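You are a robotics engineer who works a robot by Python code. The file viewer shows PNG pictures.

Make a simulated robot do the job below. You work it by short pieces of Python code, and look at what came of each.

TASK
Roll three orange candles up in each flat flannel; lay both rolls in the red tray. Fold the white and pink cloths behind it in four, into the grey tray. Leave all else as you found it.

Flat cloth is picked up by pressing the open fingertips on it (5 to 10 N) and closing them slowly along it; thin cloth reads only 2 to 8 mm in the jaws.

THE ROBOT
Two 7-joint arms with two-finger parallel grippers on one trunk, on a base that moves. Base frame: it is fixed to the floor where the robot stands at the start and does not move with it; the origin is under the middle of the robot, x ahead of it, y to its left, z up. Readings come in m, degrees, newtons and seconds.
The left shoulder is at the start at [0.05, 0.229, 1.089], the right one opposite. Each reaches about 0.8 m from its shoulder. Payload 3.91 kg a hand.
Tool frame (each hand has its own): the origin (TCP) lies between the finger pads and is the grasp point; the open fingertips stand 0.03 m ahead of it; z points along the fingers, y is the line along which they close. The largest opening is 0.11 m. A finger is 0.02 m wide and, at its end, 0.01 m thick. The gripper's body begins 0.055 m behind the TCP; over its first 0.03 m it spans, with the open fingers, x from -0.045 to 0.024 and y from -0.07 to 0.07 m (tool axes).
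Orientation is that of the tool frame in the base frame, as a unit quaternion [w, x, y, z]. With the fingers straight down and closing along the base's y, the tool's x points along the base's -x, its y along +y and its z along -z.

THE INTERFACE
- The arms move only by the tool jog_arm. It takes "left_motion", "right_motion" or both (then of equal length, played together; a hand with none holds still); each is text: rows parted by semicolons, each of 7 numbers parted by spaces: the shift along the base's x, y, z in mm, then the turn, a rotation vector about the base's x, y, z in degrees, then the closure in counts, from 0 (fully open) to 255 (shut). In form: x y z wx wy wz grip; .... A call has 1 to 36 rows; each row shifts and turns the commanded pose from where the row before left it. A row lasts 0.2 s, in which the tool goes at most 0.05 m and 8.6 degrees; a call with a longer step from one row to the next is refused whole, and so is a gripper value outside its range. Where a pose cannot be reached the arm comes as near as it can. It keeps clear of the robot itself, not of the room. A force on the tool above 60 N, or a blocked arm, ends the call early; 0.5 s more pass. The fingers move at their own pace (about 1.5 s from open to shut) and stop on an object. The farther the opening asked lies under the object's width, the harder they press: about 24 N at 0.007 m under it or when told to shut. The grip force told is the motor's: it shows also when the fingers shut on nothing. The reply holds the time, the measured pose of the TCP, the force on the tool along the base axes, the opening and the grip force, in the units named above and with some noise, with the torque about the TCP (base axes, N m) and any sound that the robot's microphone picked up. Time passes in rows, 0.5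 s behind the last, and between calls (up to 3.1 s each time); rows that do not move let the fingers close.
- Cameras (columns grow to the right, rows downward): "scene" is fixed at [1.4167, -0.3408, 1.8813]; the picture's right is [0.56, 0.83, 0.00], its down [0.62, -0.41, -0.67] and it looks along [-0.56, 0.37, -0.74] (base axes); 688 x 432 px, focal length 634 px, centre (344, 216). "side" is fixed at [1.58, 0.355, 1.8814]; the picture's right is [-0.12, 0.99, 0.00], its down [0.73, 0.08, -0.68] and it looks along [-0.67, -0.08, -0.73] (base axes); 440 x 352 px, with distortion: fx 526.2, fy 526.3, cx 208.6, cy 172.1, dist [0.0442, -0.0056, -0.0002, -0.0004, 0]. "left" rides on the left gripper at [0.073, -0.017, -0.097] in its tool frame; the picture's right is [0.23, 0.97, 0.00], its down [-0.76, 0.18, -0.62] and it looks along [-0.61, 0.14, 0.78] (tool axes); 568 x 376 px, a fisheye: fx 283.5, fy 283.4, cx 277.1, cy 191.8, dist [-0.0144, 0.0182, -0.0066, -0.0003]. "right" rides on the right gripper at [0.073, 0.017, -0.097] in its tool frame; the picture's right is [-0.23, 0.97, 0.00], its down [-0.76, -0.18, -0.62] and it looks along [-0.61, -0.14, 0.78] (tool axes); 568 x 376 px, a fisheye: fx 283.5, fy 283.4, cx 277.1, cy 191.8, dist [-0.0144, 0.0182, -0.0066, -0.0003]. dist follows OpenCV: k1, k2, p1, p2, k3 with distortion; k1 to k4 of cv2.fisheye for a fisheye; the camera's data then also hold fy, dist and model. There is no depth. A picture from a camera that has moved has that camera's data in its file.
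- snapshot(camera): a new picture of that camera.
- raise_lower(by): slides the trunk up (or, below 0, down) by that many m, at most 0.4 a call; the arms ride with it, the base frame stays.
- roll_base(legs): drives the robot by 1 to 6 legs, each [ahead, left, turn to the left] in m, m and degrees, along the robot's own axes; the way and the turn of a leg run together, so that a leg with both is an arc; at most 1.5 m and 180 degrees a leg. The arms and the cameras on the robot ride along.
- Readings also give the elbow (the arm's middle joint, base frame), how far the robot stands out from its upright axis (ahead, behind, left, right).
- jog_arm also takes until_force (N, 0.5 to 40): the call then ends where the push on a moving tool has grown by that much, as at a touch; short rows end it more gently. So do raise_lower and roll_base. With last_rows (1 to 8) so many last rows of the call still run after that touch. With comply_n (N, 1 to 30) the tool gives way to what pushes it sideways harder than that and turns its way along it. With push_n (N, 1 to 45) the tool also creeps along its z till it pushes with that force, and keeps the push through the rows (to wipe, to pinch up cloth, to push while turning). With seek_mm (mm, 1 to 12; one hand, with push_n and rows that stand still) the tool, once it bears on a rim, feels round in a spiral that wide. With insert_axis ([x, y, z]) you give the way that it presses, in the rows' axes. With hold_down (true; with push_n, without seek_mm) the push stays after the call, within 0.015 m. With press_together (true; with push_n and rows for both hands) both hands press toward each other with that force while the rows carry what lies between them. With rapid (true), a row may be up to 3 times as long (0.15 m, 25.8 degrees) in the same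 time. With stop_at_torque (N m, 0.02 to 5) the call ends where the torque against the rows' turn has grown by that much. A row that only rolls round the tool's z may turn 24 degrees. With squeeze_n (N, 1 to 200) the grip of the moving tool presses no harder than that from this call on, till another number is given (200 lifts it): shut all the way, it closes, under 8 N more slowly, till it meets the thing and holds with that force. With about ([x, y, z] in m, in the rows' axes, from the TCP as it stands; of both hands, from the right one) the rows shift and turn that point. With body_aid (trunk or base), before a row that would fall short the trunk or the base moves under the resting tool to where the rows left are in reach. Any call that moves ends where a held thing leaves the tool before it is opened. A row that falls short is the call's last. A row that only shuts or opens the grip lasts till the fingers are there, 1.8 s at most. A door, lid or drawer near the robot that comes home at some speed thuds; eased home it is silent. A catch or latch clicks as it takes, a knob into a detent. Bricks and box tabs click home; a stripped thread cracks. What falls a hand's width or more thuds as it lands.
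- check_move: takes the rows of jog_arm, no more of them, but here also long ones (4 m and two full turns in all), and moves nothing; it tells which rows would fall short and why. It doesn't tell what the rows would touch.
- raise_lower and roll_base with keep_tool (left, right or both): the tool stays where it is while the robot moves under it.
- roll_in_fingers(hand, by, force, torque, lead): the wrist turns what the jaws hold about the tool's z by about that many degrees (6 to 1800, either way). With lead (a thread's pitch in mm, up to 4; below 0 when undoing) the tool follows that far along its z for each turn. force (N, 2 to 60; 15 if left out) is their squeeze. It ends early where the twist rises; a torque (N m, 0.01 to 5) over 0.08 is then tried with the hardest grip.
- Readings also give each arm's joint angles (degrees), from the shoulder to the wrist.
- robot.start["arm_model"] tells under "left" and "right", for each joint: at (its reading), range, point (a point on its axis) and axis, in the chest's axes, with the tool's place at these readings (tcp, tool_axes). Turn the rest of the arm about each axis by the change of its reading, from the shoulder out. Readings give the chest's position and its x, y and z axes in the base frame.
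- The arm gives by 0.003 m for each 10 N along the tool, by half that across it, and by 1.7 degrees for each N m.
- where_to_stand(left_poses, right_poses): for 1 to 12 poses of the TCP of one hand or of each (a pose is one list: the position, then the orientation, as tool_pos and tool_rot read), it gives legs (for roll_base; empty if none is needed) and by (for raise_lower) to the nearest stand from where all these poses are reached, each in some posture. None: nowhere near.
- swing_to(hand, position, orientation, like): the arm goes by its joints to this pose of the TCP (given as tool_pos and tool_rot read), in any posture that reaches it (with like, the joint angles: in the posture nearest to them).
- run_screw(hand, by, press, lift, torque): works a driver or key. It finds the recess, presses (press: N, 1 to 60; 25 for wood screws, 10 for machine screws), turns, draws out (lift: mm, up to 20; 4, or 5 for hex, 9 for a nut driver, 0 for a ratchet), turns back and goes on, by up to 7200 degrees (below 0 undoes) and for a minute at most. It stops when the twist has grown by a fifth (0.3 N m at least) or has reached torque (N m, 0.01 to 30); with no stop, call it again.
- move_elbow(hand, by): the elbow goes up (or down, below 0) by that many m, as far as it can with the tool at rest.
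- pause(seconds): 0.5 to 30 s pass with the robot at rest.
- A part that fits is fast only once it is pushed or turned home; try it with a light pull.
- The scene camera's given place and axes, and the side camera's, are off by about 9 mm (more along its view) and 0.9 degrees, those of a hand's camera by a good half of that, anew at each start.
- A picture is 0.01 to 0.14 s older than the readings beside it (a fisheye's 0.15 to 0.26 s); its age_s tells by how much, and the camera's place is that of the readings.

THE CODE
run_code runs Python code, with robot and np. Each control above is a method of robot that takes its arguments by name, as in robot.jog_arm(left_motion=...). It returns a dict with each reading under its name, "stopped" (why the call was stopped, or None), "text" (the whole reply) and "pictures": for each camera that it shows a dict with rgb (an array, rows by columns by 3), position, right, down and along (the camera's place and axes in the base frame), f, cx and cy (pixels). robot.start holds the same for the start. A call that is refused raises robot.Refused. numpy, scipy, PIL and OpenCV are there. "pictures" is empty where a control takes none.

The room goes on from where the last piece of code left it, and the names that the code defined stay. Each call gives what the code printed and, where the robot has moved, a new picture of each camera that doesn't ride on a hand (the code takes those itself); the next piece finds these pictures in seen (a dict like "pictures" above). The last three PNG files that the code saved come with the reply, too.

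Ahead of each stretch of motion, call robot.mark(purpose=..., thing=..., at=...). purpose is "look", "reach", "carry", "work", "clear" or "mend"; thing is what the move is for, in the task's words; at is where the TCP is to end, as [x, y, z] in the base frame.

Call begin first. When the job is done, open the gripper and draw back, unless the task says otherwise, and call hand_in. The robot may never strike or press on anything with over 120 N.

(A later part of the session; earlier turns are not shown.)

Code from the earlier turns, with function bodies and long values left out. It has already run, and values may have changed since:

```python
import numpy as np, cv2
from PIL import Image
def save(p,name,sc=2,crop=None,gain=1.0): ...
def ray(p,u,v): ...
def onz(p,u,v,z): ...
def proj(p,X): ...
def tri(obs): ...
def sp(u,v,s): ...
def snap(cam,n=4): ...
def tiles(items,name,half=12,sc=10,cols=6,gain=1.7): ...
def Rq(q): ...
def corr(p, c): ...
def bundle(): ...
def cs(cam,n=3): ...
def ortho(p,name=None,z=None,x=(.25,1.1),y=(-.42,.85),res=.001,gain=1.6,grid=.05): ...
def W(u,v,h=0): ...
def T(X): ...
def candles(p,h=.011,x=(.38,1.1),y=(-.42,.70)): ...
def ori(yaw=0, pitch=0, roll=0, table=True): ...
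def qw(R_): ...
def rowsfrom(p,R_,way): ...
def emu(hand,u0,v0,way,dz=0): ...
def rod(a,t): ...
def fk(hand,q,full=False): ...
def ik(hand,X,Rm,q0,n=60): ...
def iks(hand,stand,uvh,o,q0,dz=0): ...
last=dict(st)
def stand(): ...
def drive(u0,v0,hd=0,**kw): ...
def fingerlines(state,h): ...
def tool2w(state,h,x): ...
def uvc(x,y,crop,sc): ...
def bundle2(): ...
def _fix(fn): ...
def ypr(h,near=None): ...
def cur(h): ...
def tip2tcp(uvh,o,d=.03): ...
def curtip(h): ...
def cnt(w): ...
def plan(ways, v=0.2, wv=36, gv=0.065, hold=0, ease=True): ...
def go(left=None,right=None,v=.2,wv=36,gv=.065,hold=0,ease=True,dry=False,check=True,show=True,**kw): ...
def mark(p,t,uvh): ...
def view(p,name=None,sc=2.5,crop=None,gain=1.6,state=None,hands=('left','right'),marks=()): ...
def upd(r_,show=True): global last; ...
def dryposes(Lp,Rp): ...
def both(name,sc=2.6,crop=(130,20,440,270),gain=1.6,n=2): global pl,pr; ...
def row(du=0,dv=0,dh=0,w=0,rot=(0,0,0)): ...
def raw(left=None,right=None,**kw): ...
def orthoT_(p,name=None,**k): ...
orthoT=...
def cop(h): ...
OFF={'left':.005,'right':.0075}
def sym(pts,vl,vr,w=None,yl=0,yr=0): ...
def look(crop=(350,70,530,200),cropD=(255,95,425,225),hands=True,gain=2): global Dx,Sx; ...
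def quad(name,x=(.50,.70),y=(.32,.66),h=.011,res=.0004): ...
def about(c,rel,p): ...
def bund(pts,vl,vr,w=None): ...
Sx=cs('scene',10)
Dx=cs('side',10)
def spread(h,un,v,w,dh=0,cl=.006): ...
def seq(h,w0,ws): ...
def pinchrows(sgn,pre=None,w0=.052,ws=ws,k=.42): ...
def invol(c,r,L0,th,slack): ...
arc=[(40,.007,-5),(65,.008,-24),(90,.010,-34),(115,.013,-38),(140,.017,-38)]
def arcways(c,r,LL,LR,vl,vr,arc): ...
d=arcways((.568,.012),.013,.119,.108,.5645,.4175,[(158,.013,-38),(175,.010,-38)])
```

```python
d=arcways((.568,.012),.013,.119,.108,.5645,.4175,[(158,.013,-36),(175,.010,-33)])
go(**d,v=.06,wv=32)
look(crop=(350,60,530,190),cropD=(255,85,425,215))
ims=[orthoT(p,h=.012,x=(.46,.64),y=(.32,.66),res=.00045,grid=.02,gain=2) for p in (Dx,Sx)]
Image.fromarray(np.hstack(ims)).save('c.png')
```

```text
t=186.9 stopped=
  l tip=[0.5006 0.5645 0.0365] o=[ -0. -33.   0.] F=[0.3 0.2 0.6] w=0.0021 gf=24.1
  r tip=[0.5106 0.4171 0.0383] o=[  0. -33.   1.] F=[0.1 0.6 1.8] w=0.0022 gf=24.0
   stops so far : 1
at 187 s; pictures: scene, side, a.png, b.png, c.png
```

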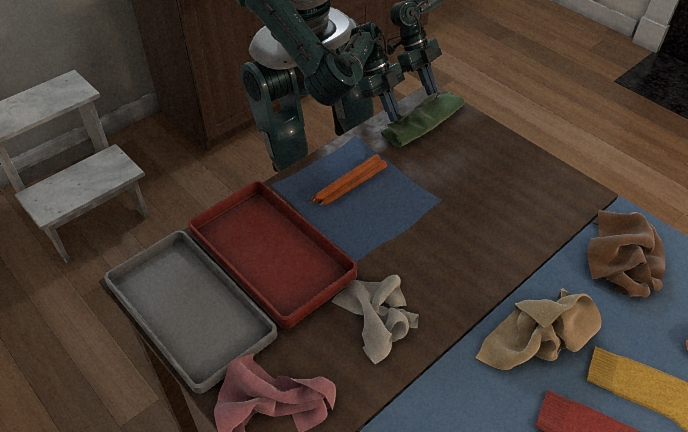

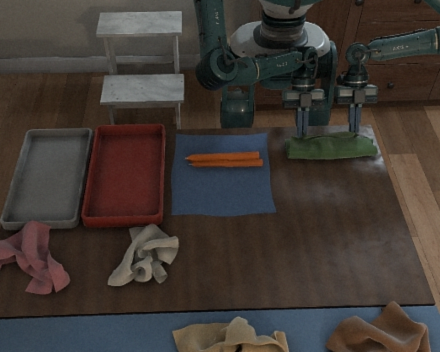

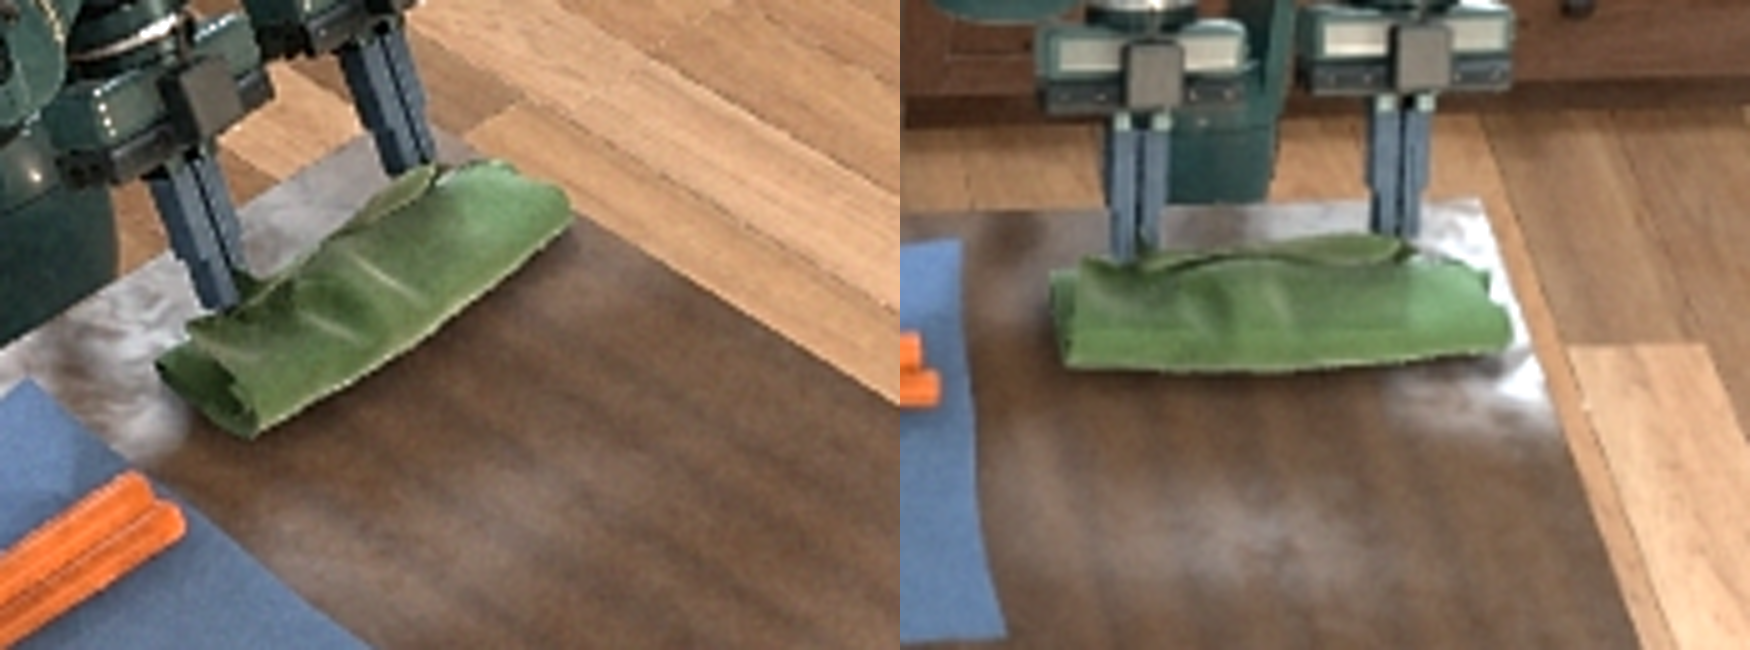

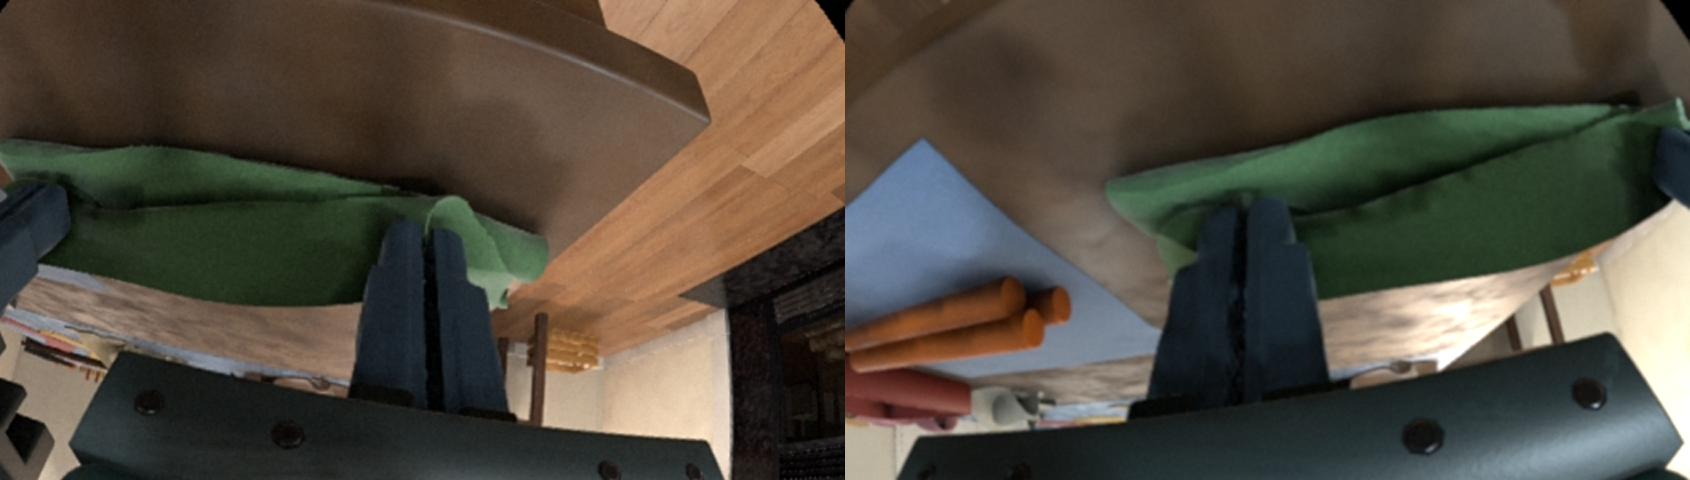

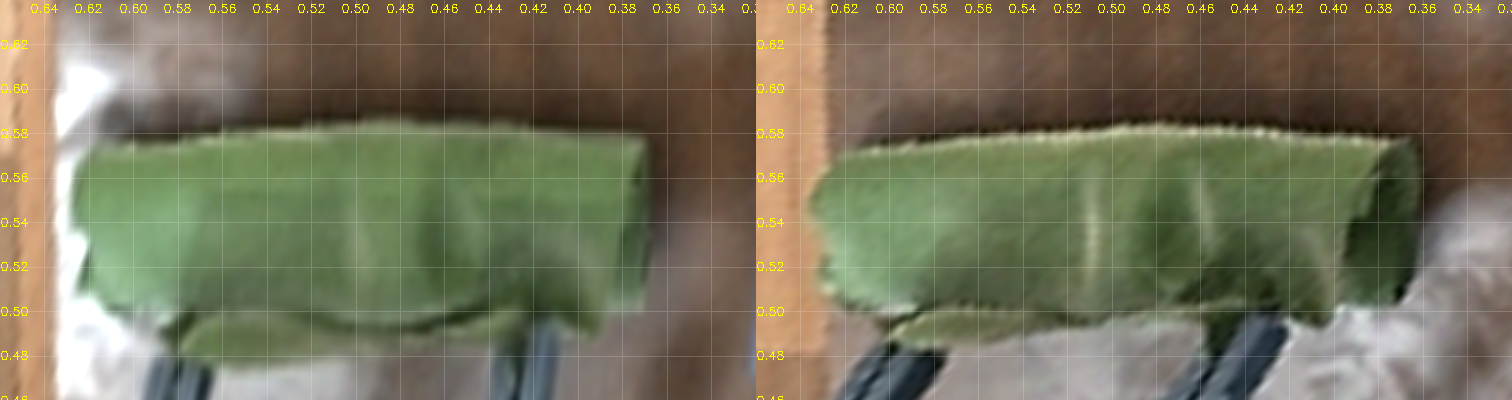

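```python
go(left=[((.491,.5645,.032),(0,-30,0),None),((.486,.5645,.022),(0,-28,0),None)],right=[((.499,.4175,.036),(0,-30,0),None),((.493,.4175,.025),(0,-28,0),None)],v=.05)
mark('clear','green flannel',(.48,.49,.02))
go(left=[((.486,.572,.022),None,.018),((.482,.586,.022),(0,-27,0),.046)],right=[((.493,.410,.025),None,.018),((.488,.396,.025),(0,-27,0),.046)],v=.05,gv=.05)
look(crop=(350,60,530,190),cropD=(255,85,425,215))
```

```text
4 rows: left hand would fall short: row 2, 3, 4 (row 2: the arm would meet the robot's body; short by 0.005 m and 2.0 degrees; the last pose is in reach with the trunk moved by -0.45 m; with body_aid the robot looks for a place from which the rows are in reach)
Traceback (most recent call last):
  File "code83", line 1, in <module>
    go(left=[((.491,.5645,.032),(0,-30,0),None),((.486,.5645,.022),(0,-28,0),None)],right=[((.499,.4175,.036),(0,-30,0),None),((.493,.4175,.025),(0,-28,0),None)],v=.05)
    ~~^^^^^^^^^^^^^^^^^^^^^^^^^^^^^^^^^^^^^^^^^^^^^^^^^^^^^^^^^^^^^^^^^^^^^^^^^^^^^^^^^^^^^^^^^^^^^^^^^^^^^^^^^^^^^^^^^^^^^^^^^^^^^^^^^^^^^^^^^^^^^^^^^^^^^^^^^^^^^^^^^^
  File "code14", line 51, in go
    if check!='warn': raise RuntimeError('would fall short')
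                      ^^^^^^^^^^^^^^^^^^^^^^^^^^^^^^^^^^^^^^
RuntimeError: would fall short
at 187 s; pictures: scene, side
```

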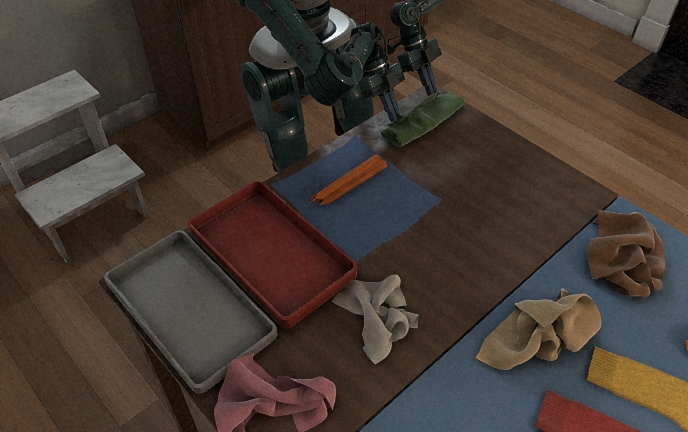

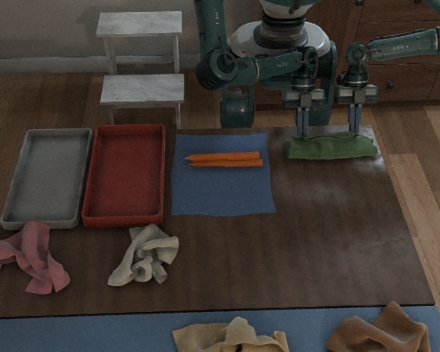

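```python
for p in (-26,-24,-22,-20,-18):
    t=dryposes([((.491,.5645,.032),(0,(p-33)/2+1.5,0)),((.486,.5645,.022),(0,p,0)),((.484,.586,.022),(0,p,0))],None)
    print(p,t[:90])
    if 'every' in t: break
mark('work','green flannel',(.49,.49,.022))
go(left=[((.491,.5645,.032),(0,(p-33)/2+1.5,0),None),((.486,.5645,.022),(0,p,0),None)],right=[((.499,.4175,.036),(0,-30,0),None),((.493,.4175,.025),(0,-28,0),None)],v=.05,wv=20)
mark('clear','green flannel',(.48,.49,.02))
go(left=[((.486,.572,.022),None,.018),((.484,.586,.022),None,.046)],right=[((.493,.410,.025),None,.018),((.488,.396,.025),(0,-27,0),.046)],v=.05,gv=.05)
look(crop=(350,60,530,190),cropD=(255,85,425,215))
```

```text
-26 left hand would fall short: row 2 (row 2: the arm would meet the robot's body; short by 0.
-24 every row is in reach
t=188.2 stopped=
  l tip=[0.4863 0.565  0.0223] o=[ -0. -24.  -0.] F=[0.2 0.2 1.4] w=0.0021 gf=23.8
  r tip=[0.4931 0.4176 0.025 ] o=[  0. -28.  -0.] F=[-0.7  0.5  2.7] w=0.0022 gf=23.9
   stops so far : 1
6 rows: right hand would fall short: row 5 (row 5: the arm would meet the robot's body; short by 0.005 m and 0.0 degrees; no clear posture reaches the last pose from here; it does with the base -0.071 m ahead and 0.071 to the left; it does with the tool turned by [-13.0, -2.0, -7.0] degrees about the base axes; with body_aid the robot looks for a place from which the rows are in reach)
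Traceback (most recent call last):
  File "code84", line 8, in <module>
    go(left=[((.486,.572,.022),None,.018),((.484,.586,.022),None,.046)],right=[((.493,.410,.025),None,.018),((.488,.396,.025),(0,-27,0),.046)],v=.05,gv=.05)
    ~~^^^^^^^^^^^^^^^^^^^^^^^^^^^^^^^^^^^^^^^^^^^^^^^^^^^^^^^^^^^^^^^^^^^^^^^^^^^^^^^^^^^^^^^^^^^^^^^^^^^^^^^^^^^^^^^^^^^^^^^^^^^^^^^^^^^^^^^^^^^^^^^^^^^^^^
  File "code14", line 51, in go
    if check!='warn': raise RuntimeError('would fall short')
                      ^^^^^^^^^^^^^^^^^^^^^^^^^^^^^^^^^^^^^^
RuntimeError: would fall short
at 188 s; pictures: scene, side
```

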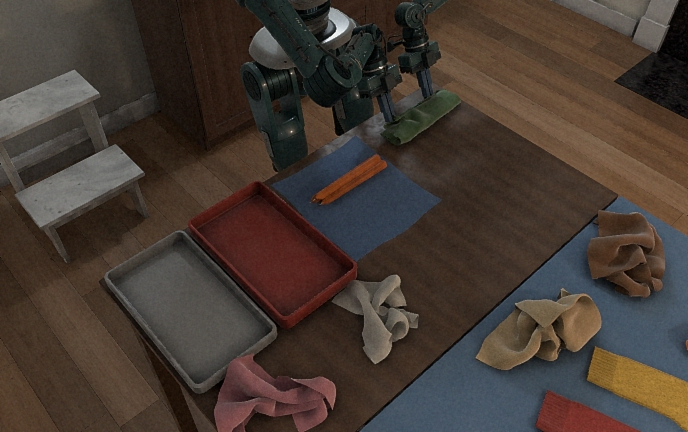

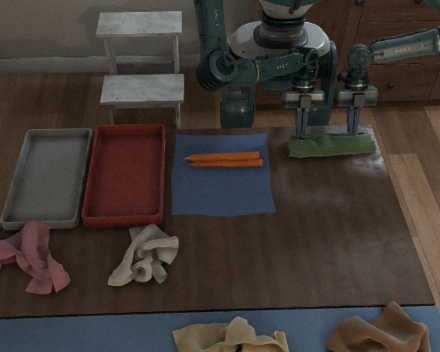

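```python
go(left=[((.486,.572,.022),None,.018),((.484,.586,.022),None,.046)],right=[((.492,.410,.025),(0,-25,0),.018),((.488,.396,.025),(0,-21,0),.046)],v=.05,gv=.05)
look(crop=(350,60,530,190),cropD=(255,85,425,215))
```

```text
t=189.7 stopped=
  l tip=[0.4836 0.5857 0.0215] o=[  0. -24.  -0.] F=[0.1 0.2 0.1] w=0.0459 gf=0.0
  r tip=[0.4877 0.396  0.0246] o=[  0. -21.   0.] F=[-0.1  0.5  0. ] w=0.0461 gf=0.1
   stops so far : 1
at 190 s; pictures: scene, side, a.png, b.png
```

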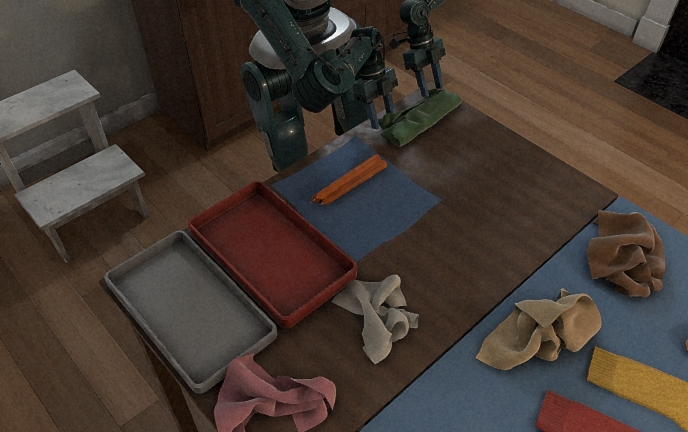

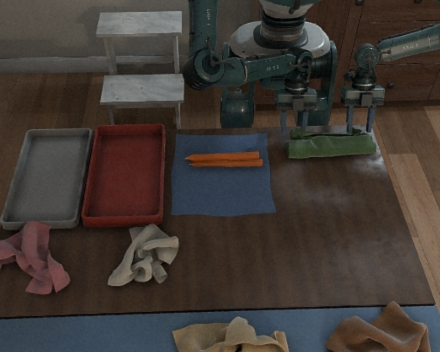

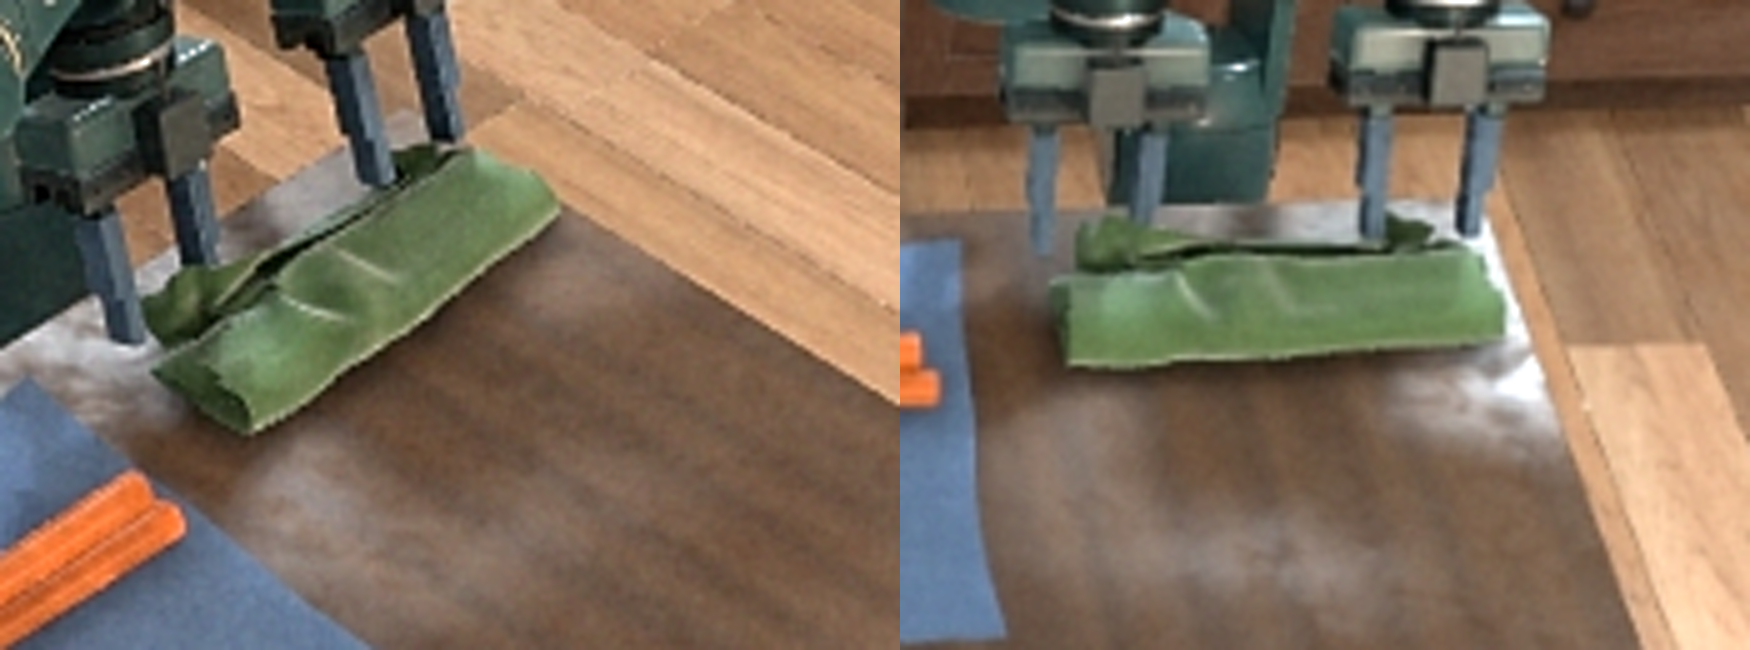

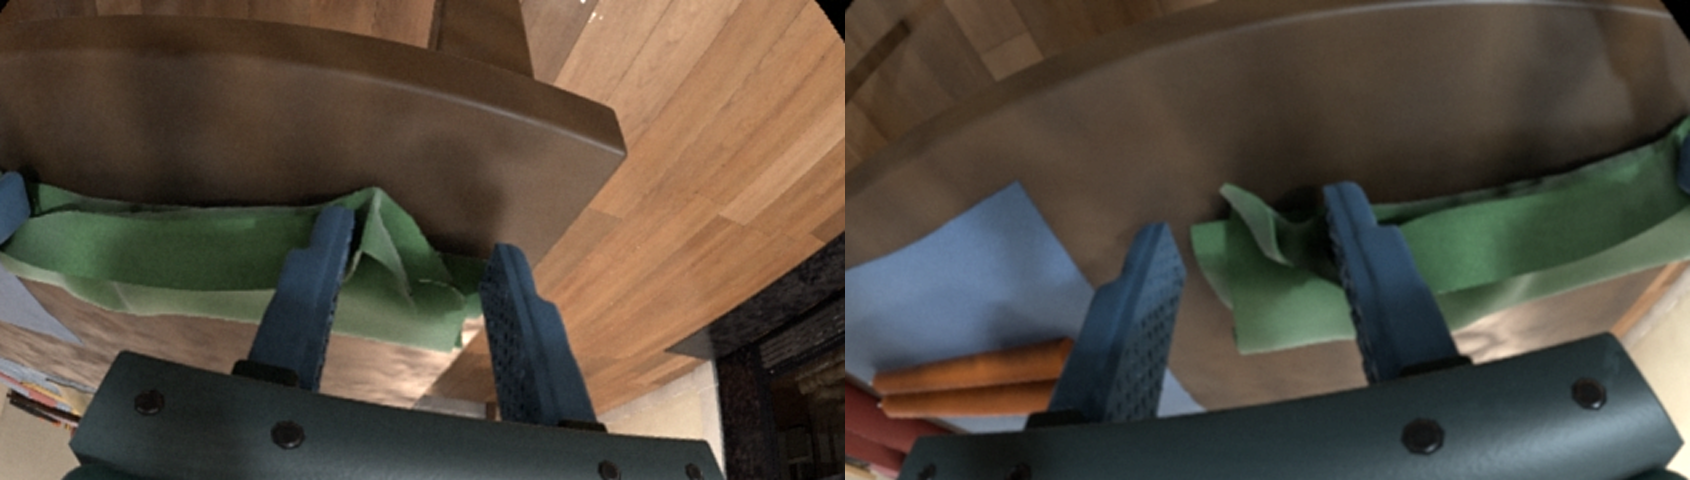

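```python
mark('clear','green flannel',(.47,.49,.07))
go(left=[((.470,.588,.026),(0,-16,0),.052),((.468,.590,.07),(0,-10,0),.052)],right=[((.472,.394,.028),(0,-14,0),.052),((.468,.392,.072),(0,-10,0),.052)],v=.1)
look(crop=(350,60,530,190),cropD=(255,85,425,215))
ims=[orthoT(p,h=.008,x=(.44,.62),y=(.32,.66),res=.00045,grid=.02,gain=2) for p in (Dx,Sx)]
Image.fromarray(np.hstack(ims)).save('c.png')
```

```text
t=191.2 stopped=
  l tip=[0.4676 0.5903 0.0699] o=[  0. -10.  -0.] F=[0.3 0.1 0. ] w=0.0519 gf=0.0
  r tip=[0.4687 0.3917 0.0714] o=[ -0. -10.  -0.] F=[-0.4  0.2 -0.2] w=0.0521 gf=0.1
   stops so far : 1
at 191 s; pictures: scene, side, a.png, b.png, c.png
```

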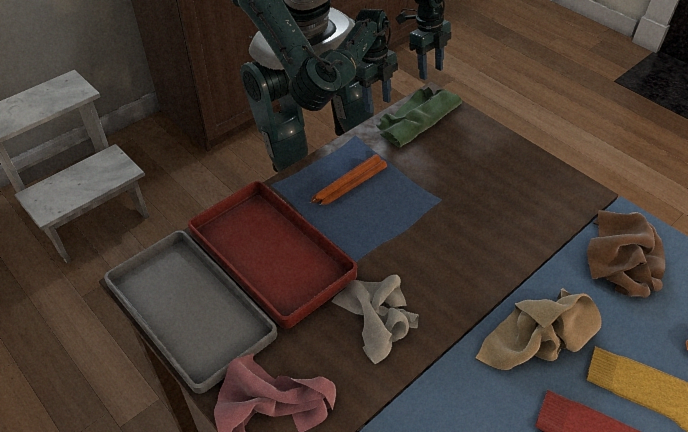

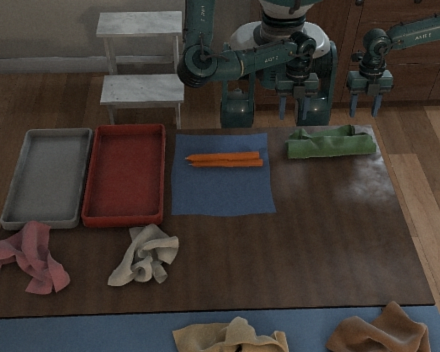

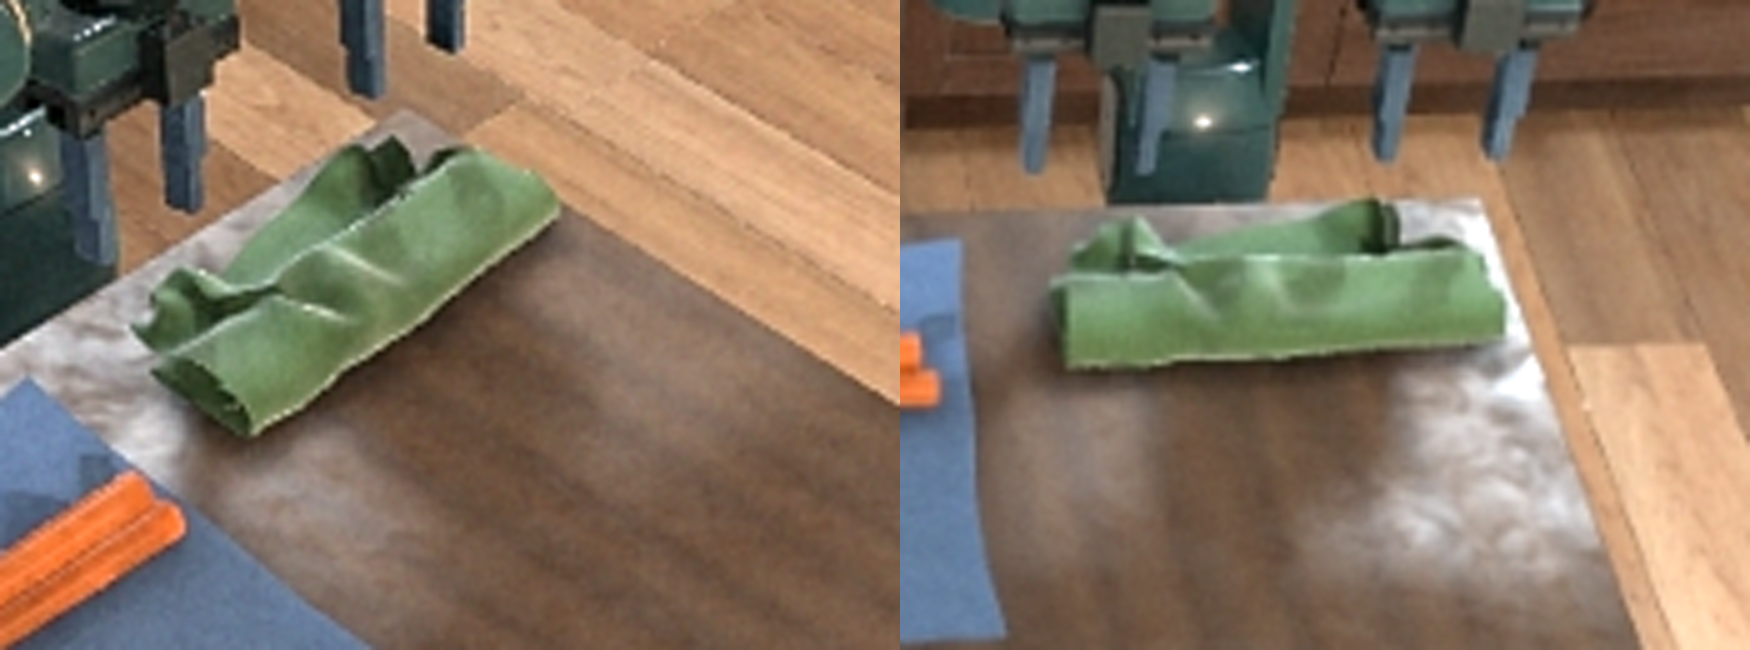

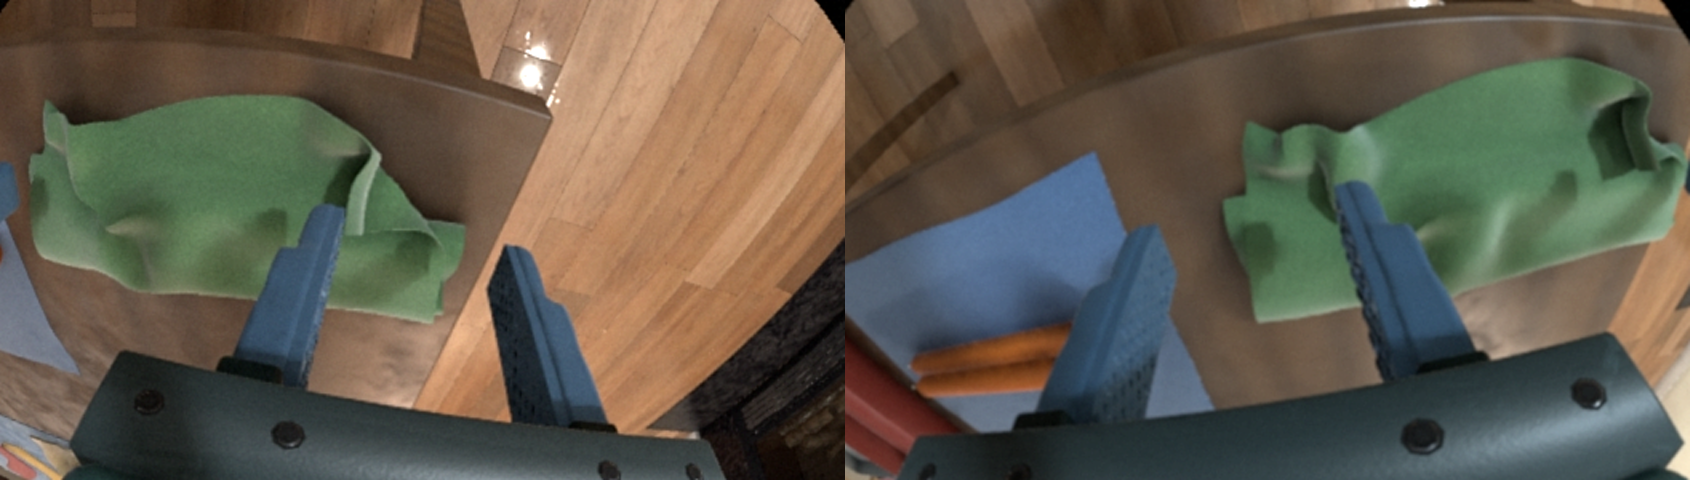

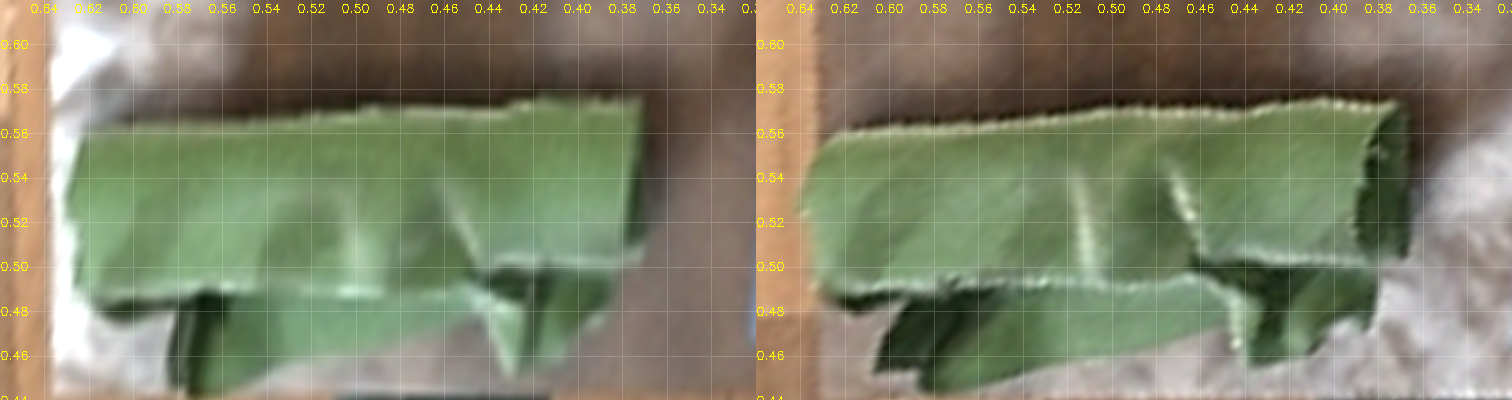

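```python
Sx=cs('scene',5);Dx=cs('side',5)
ims=[orthoT(p,h=.001,x=(.43,.80),y=(0,.36),res=.00048,grid=.02,gain=2) for p in (Dx,Sx)]
Image.fromarray(np.hstack(ims)).save('c.png')
print(last['chest position'],last['trunk travel left (down, up)'])
qL=np.array(last['left_joint angles']);qR=np.array(last['right_joint angles'])
print(qL,qR)
for h in('left','right'): print([j['range'] for j in robot.start['arm_model'][h]['joints']] if 'joints' in robot.start['arm_model'][h] else robot.start['arm_model'][h])
```

```text
[0.1772, 0.4072, 1.2569] [-0.478, 0.025]
[  51.3   65.3 -102.4  143.8   30.8  -77.2   89. ] [  62.8    8.4 -107.7  121.1   47.1  -91.9  117.7]
{'at': [4.77, 119.79, 3.8, 115.0, 120.71, -85.82, 23.71], 'range': [[-66.0, 170.0], [-23.0, 147.0], [-147.0, 147.0], [2.0, 144.0], [-164.0, 164.0], [-115.0, 115.0], [-172.0, 172.0]], 'point': [[0.05, 0.1646, 0.0], [0.05, 0.229, 0.0], [0.0462, 0.3097, 0.046], [0.057, 0.4974, 0.1563], [0.1524, 0.4748, 0.1586], [0.3389, 0.3938, 0.1419], [0.3384, 0.394, 0.0869]], 'axis': [[0.0, -1.0, 0.0], [0.9965, 0.0, 0.0832], [0.0414, -0.8679, -0.4951], [0.1382, 0.4957, -0.8574], [-0.9143, 0.3966, 0.0819], [-0.3979, -0.9174, 0.001], [0.0087, -0.0027, 1.0]], 'slides': [False, False, False, False, False, False, False], 'tcp': [0.3372, 0.3944, -0.0481], 'tool_axes': [[-1.0, -0.0046, 0.0087], [-0.0046, 1.0, 0.0027], [-0.0087, 0.0027, -1.0]]}
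{'at': [104.21, 12.19, -79.45, 102.83, -73.11, 100.18, -86.26], 'range': [[-66.0, 170.0], [-23.0, 147.0], [-147.0, 147.0], [2.0, 144.0], [-164.0, 164.0], [-115.0, 115.0], [-172.0, 172.0]], 'point': [[0.05, -0.1646, 0.0], [0.05, -0.229, 0.0], [0.1381, -0.2486, 0.0223], [0.3469, -0.2752, 0.079], [0.3605, -0.1806, 0.1009], [0.3486, 0.0201, 0.1355], [0.3485, 0.0196, 0.0805]], 'axis': [[0.0, -1.0, 0.0], [0.2456, 0.0, -0.9694], [0.9475, -0.2112, 0.24], [-0.2789, -0.179, 0.9435], [-0.0581, 0.9838, 0.1695], [-0.9982, -0.0592, 0.0016], [-0.0012, -0.0074, -1.0]], 'slides': [False, False, False, False, False, False, False], 'tcp': [0.3484, 0.0186, -0.0545], 'tool_axes': [[-1.0, 0.006, 0.0011], [0.006, 1.0, -0.0074], [-0.0012, -0.0074, -1.0]]}
at 191 s; pictures: c.png
```

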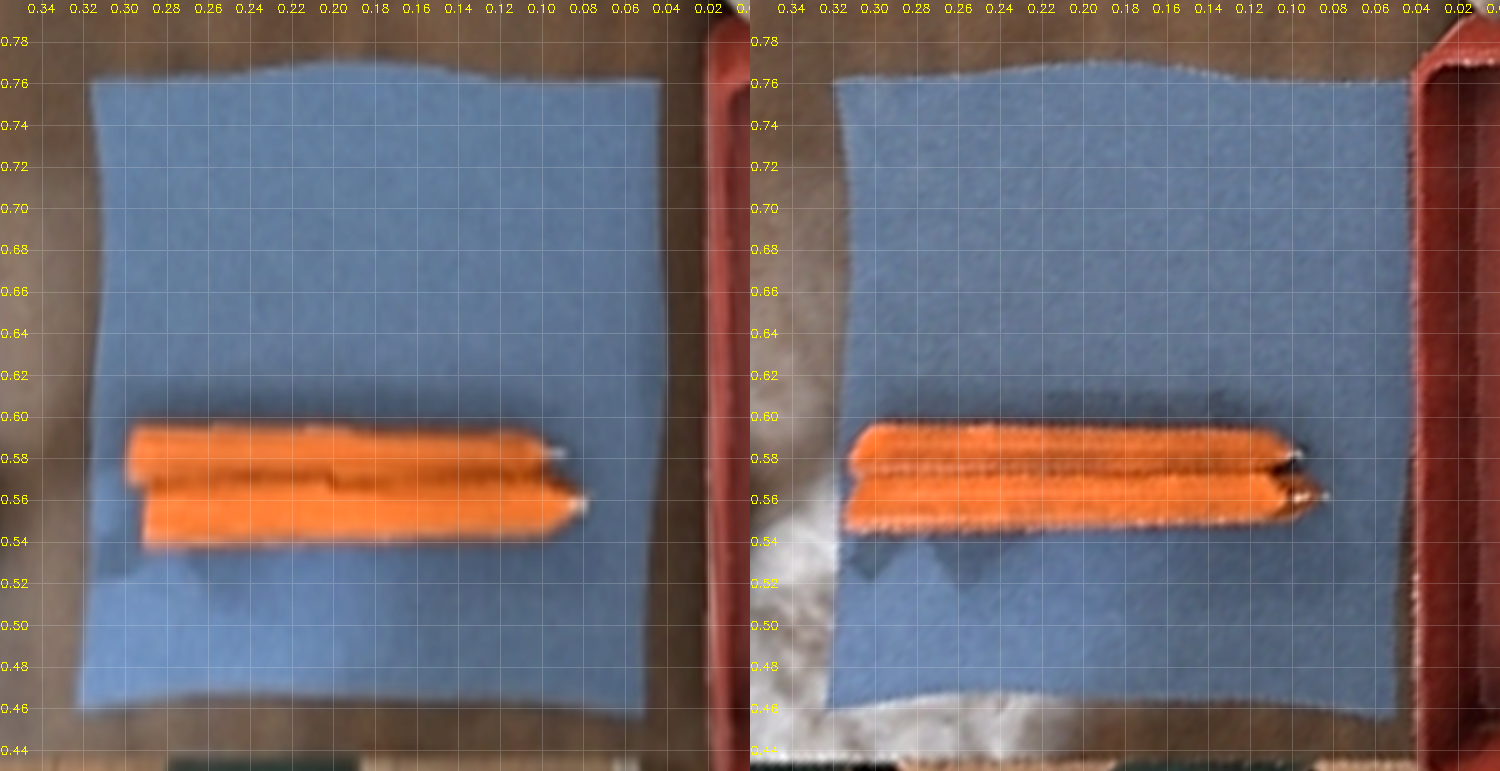

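```python
def reach(st,dz,poses,qs=None):
    out=[]
    q={'left':np.array(last['left_joint angles']),'right':np.array(last['right_joint angles'])} if qs is None else dict(qs)
    for h,tip,o in poses:
        o=list(o)+[0]*(3-len(o))
        q[h],e,el=iks(h,st,tip2tcp(tip,o),o,q[h],dz)
        out.append('%s e=%.3f j4=%.0f'%(h[0],e,q[h][3]))
    return ' | '.join(out)
P=[]
for h,v1,v2 in(('left',.288,.268),('right',.086,.106)):
    P+=[(h,(.476,v1,.01),(0,-25)),(h,(.55,v2,.10),(0,25)),(h,(.625,v2,.035),(0,36)),(h,(.745,v1,.01),(0,25))]
for u0 in(.2,.21,.22):
    for dz in(.1675,.12,.08):
        print(u0,dz,reach((u0,.187),dz,P))
```

```text
0.2 0.1675 l e=0.000 j4=126 | l e=0.000 j4=93 | l e=0.000 j4=43 | l e=0.038 j4=17 | r e=0.000 j4=126 | r e=0.000 j4=93 | r e=0.000 j4=44 | r e=0.040 j4=17
0.2 0.12 l e=0.000 j4=134 | l e=0.000 j4=97 | l e=0.000 j4=53 | l e=0.024 j4=2 | r e=0.000 j4=134 | r e=0.000 j4=97 | r e=0.000 j4=54 | r e=0.024 j4=2
0.2 0.08 l e=0.000 j4=140 | l e=0.000 j4=99 | l e=0.000 j4=59 | l e=0.013 j4=2 | r e=0.000 j4=140 | r e=0.000 j4=99 | r e=0.000 j4=59 | r e=0.013 j4=2
0.21 0.1675 l e=0.000 j4=127 | l e=0.000 j4=95 | l e=0.000 j4=48 | l e=0.030 j4=18 | r e=0.000 j4=127 | r e=0.000 j4=95 | r e=0.000 j4=49 | r e=0.030 j4=19
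0.21 0.12 l e=0.000 j4=135 | l e=0.000 j4=99 | l e=0.000 j4=58 | l e=0.016 j4=2 | r e=0.000 j4=135 | r e=0.000 j4=99 | r e=0.000 j4=58 | r e=0.016 j4=2
0.21 0.08 l e=0.000 j4=141 | l e=0.000 j4=101 | l e=0.000 j4=63 | l e=0.003 j4=10 | r e=0.000 j4=141 | r e=0.000 j4=101 | r e=0.000 j4=63 | r e=0.003 j4=10
0.22 0.1675 l e=0.000 j4=128 | l e=0.000 j4=97 | l e=0.000 j4=53 | l e=0.023 j4=3 | r e=0.000 j4=128 | r e=0.000 j4=97 | r e=0.000 j4=53 | r e=0.024 j4=2
0.22 0.12 l e=0.000 j4=136 | l e=0.000 j4=101 | l e=0.000 j4=61 | l e=0.007 j4=2 | r e=0.000 j4=136 | r e=0.000 j4=101 | r e=0.000 j4=61 | r e=0.006 j4=2
0.22 0.08 l e=0.000 j4=142 | l e=0.000 j4=104 | l e=0.000 j4=67 | l e=0.000 j4=24 | r e=0.000 j4=142 | r e=0.000 j4=104 | r e=0.000 j4=67 | r e=0.000 j4=24
at 191 s; pictures: none, as the robot has not moved
```

```python
mark('reach','blue flannel',(.476,.187,.02))
drive(.215,.187,0)
go(left=[((.476,.289,.022),(0,-25,0),.052)],right=[((.474,.088,.0245),(0,-25,0),.052)],v=.15,dry=True)
print(curtip('left'),curtip('right'))
```

```text
t=193.7 stopped=
  l tip=[0.4429 0.4047 0.0695] o=[  1. -10.   0.] F=[-0.1  0.5  0. ] w=0.0519 gf=0.0
  r tip=[0.4455 0.2063 0.0712] o=[  0. -10.  -0.] F=[-0.2  0.1 -0.4] w=0.0521 gf=0.1
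   stops so far : 1
stand [ 0.2082  0.1897 -0.1   ]
6 rows: every row is in reach
[0.44294197 0.40467073 0.06954703] [0.44549741 0.20625701 0.07116647]
at 194 s; pictures: scene, side
```

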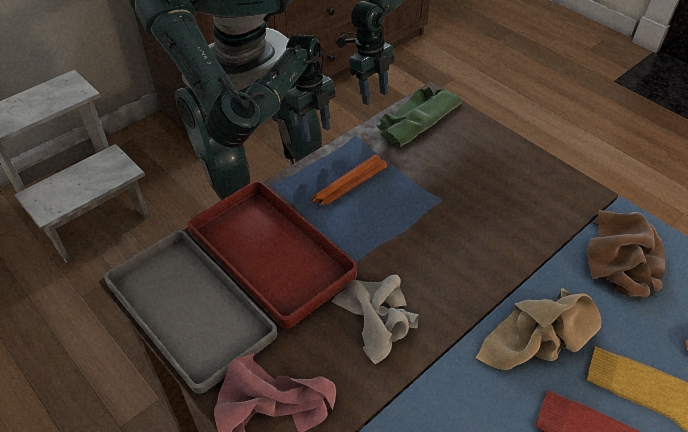

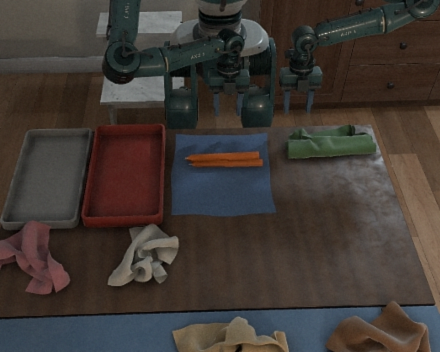

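```python
go(left=[((.462,.325,.058),(0,-19,0),.052),((.477,.289,.022),(0,-25,0),.052)],right=[((.462,.125,.06),(0,-19,0),.052),((.474,.088,.0245),(0,-25,0),.052)],v=.15)
look(crop=(270,110,450,240),cropD=(145,105,315,235))
quad('c.png',x=(.43,.55),y=(.02,.36),h=.001,res=.00045)
```

```text
t=195.4 stopped=
  l tip=[0.4762 0.2883 0.022 ] o=[  0. -25.   0.] F=[0.2 0.5 0.2] w=0.0519 gf=0.1
  r tip=[0.4739 0.0872 0.024 ] o=[  0. -25.  -0.] F=[-0.1  0.6  0. ] w=0.0521 gf=0.0
   stops so far : 1
at 195 s; pictures: scene, side, a.png, b.png, c.png
```

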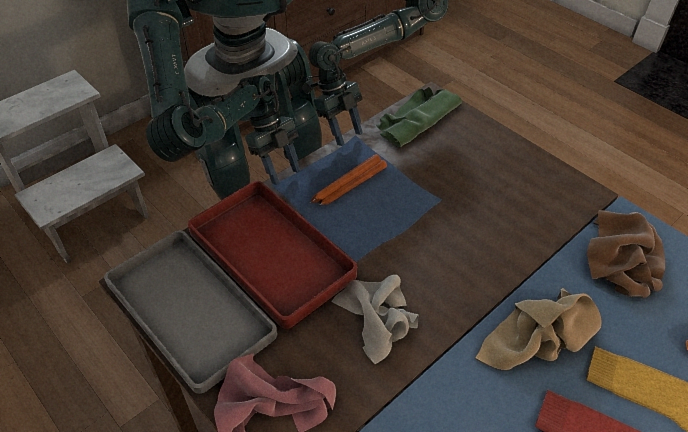

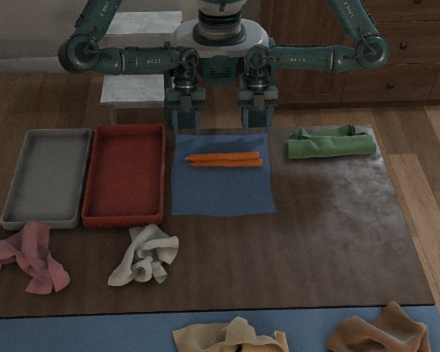

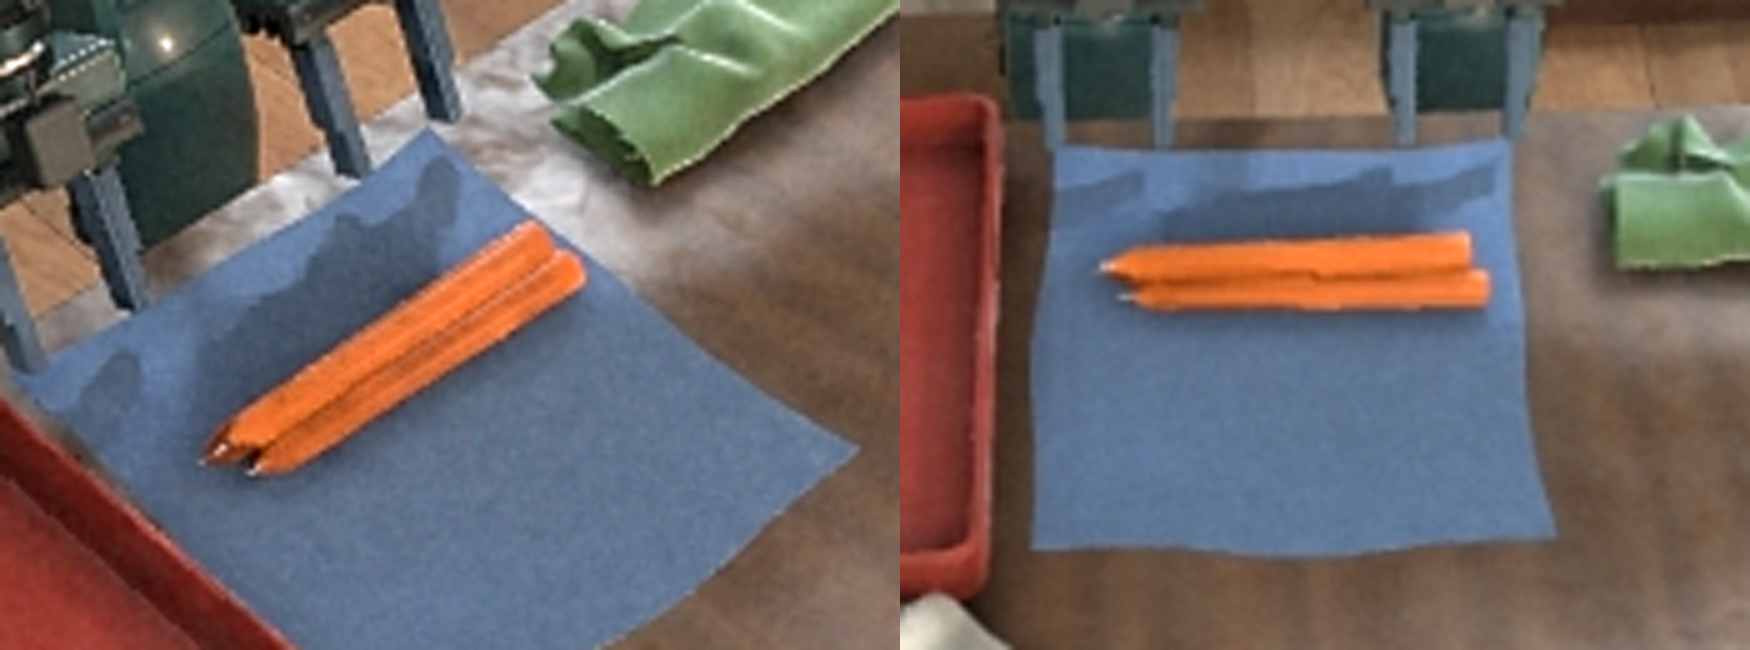

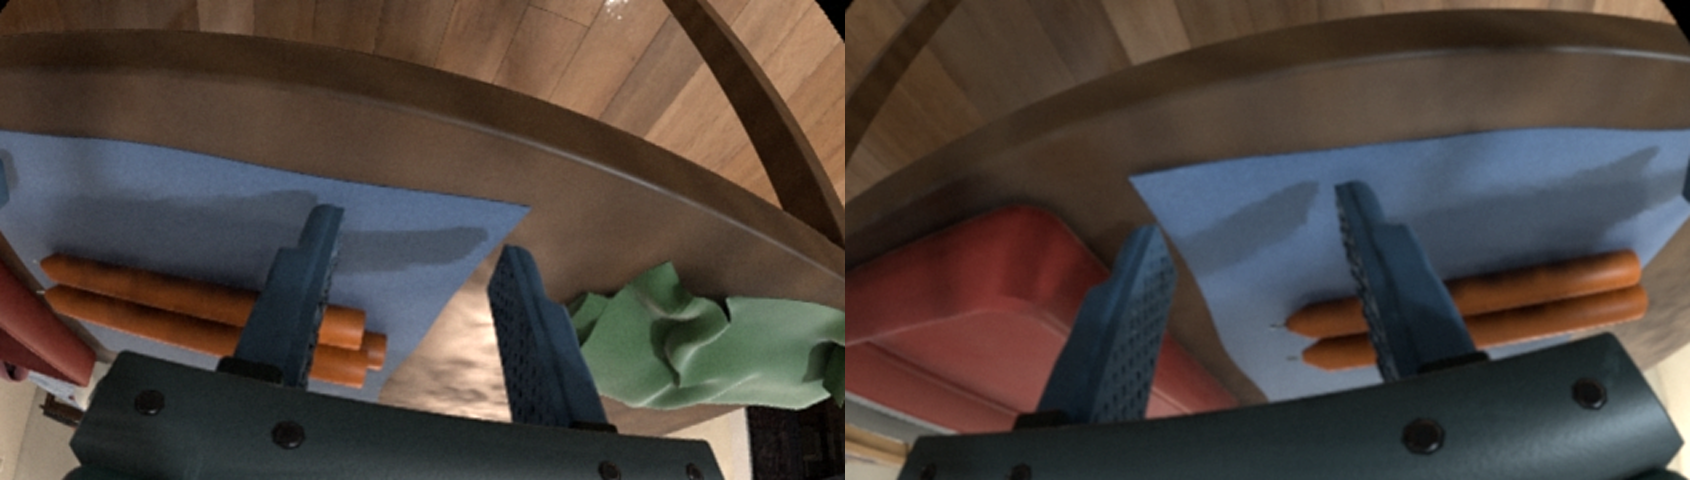

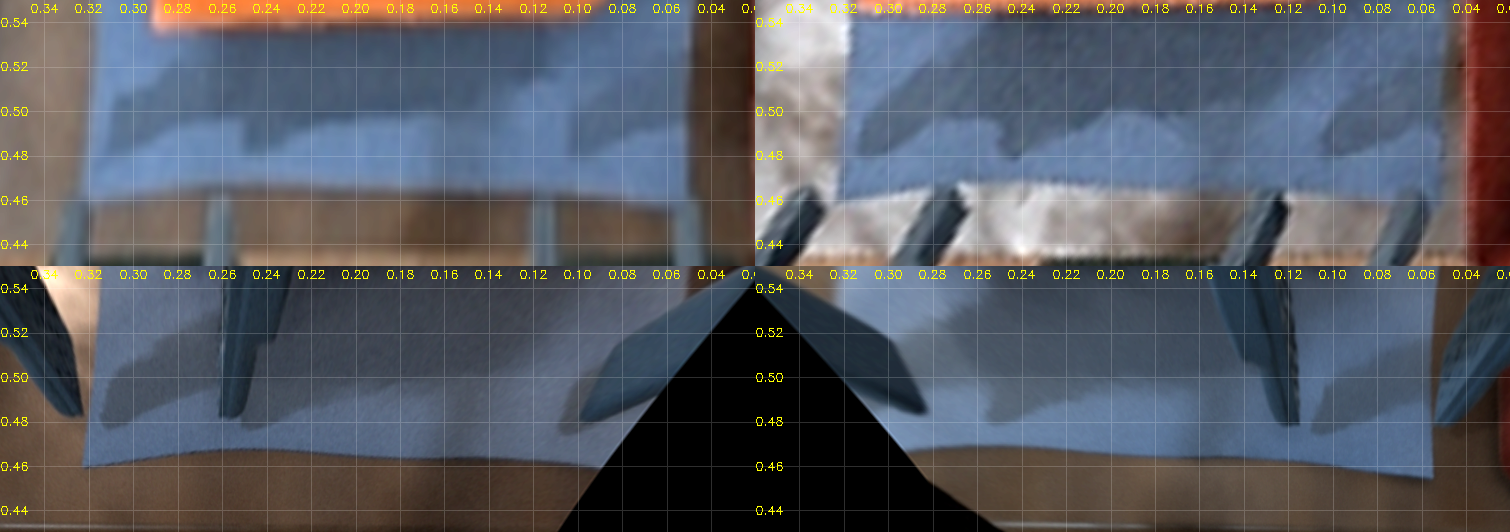

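```python
T0={h:np.array(last[h+'_ft_torque']) for h in('left','right')}
go(left=[((.479,.2885,.0102),(0,-25,0),.052)],right=[((.4745,.0885,.012),(0,-25,.3),.052)],v=.05)
z=[row(w=.052)]*4
raw(left=z,right=z,push_n=8)
print(cop('left'),cop('right'))
both('b.png')
```

```text
t=196.3 stopped=
  l tip=[0.48   0.2886 0.0109] o=[  0. -25.  -0.] F=[0.1 0.1 0.8] w=0.0519 gf=0.1
  r tip=[0.4743 0.0891 0.0126] o=[  0. -25.   0.] F=[-0.2  0.5 -0.1] w=0.0521 gf=0.1
   stops so far : 1
t=197.3 stopped=
  l tip=[0.4804 0.2883 0.0106] o=[  0. -25.  -0.] F=[-1.4  0.8  8.2] w=0.0519 gf=0.0
  r tip=[0.4751 0.0894 0.0119] o=[ -0. -25.   1.] F=[-1.3 -0.9  8.3] w=0.0518 gf=0.0
   left_mean force : [-0.88, 0.72, 6.64]
   right_mean force : [-1.22, -0.45, 6.1]
   stops so far : 1
(array([-0.0014,  0.0145]), array([0.15, 0.05, 0.04])) (array([0.0063, 0.0279]), array([ 0.21, -0.01,  0.04]))
at 197 s; pictures: scene, side, b.png
```

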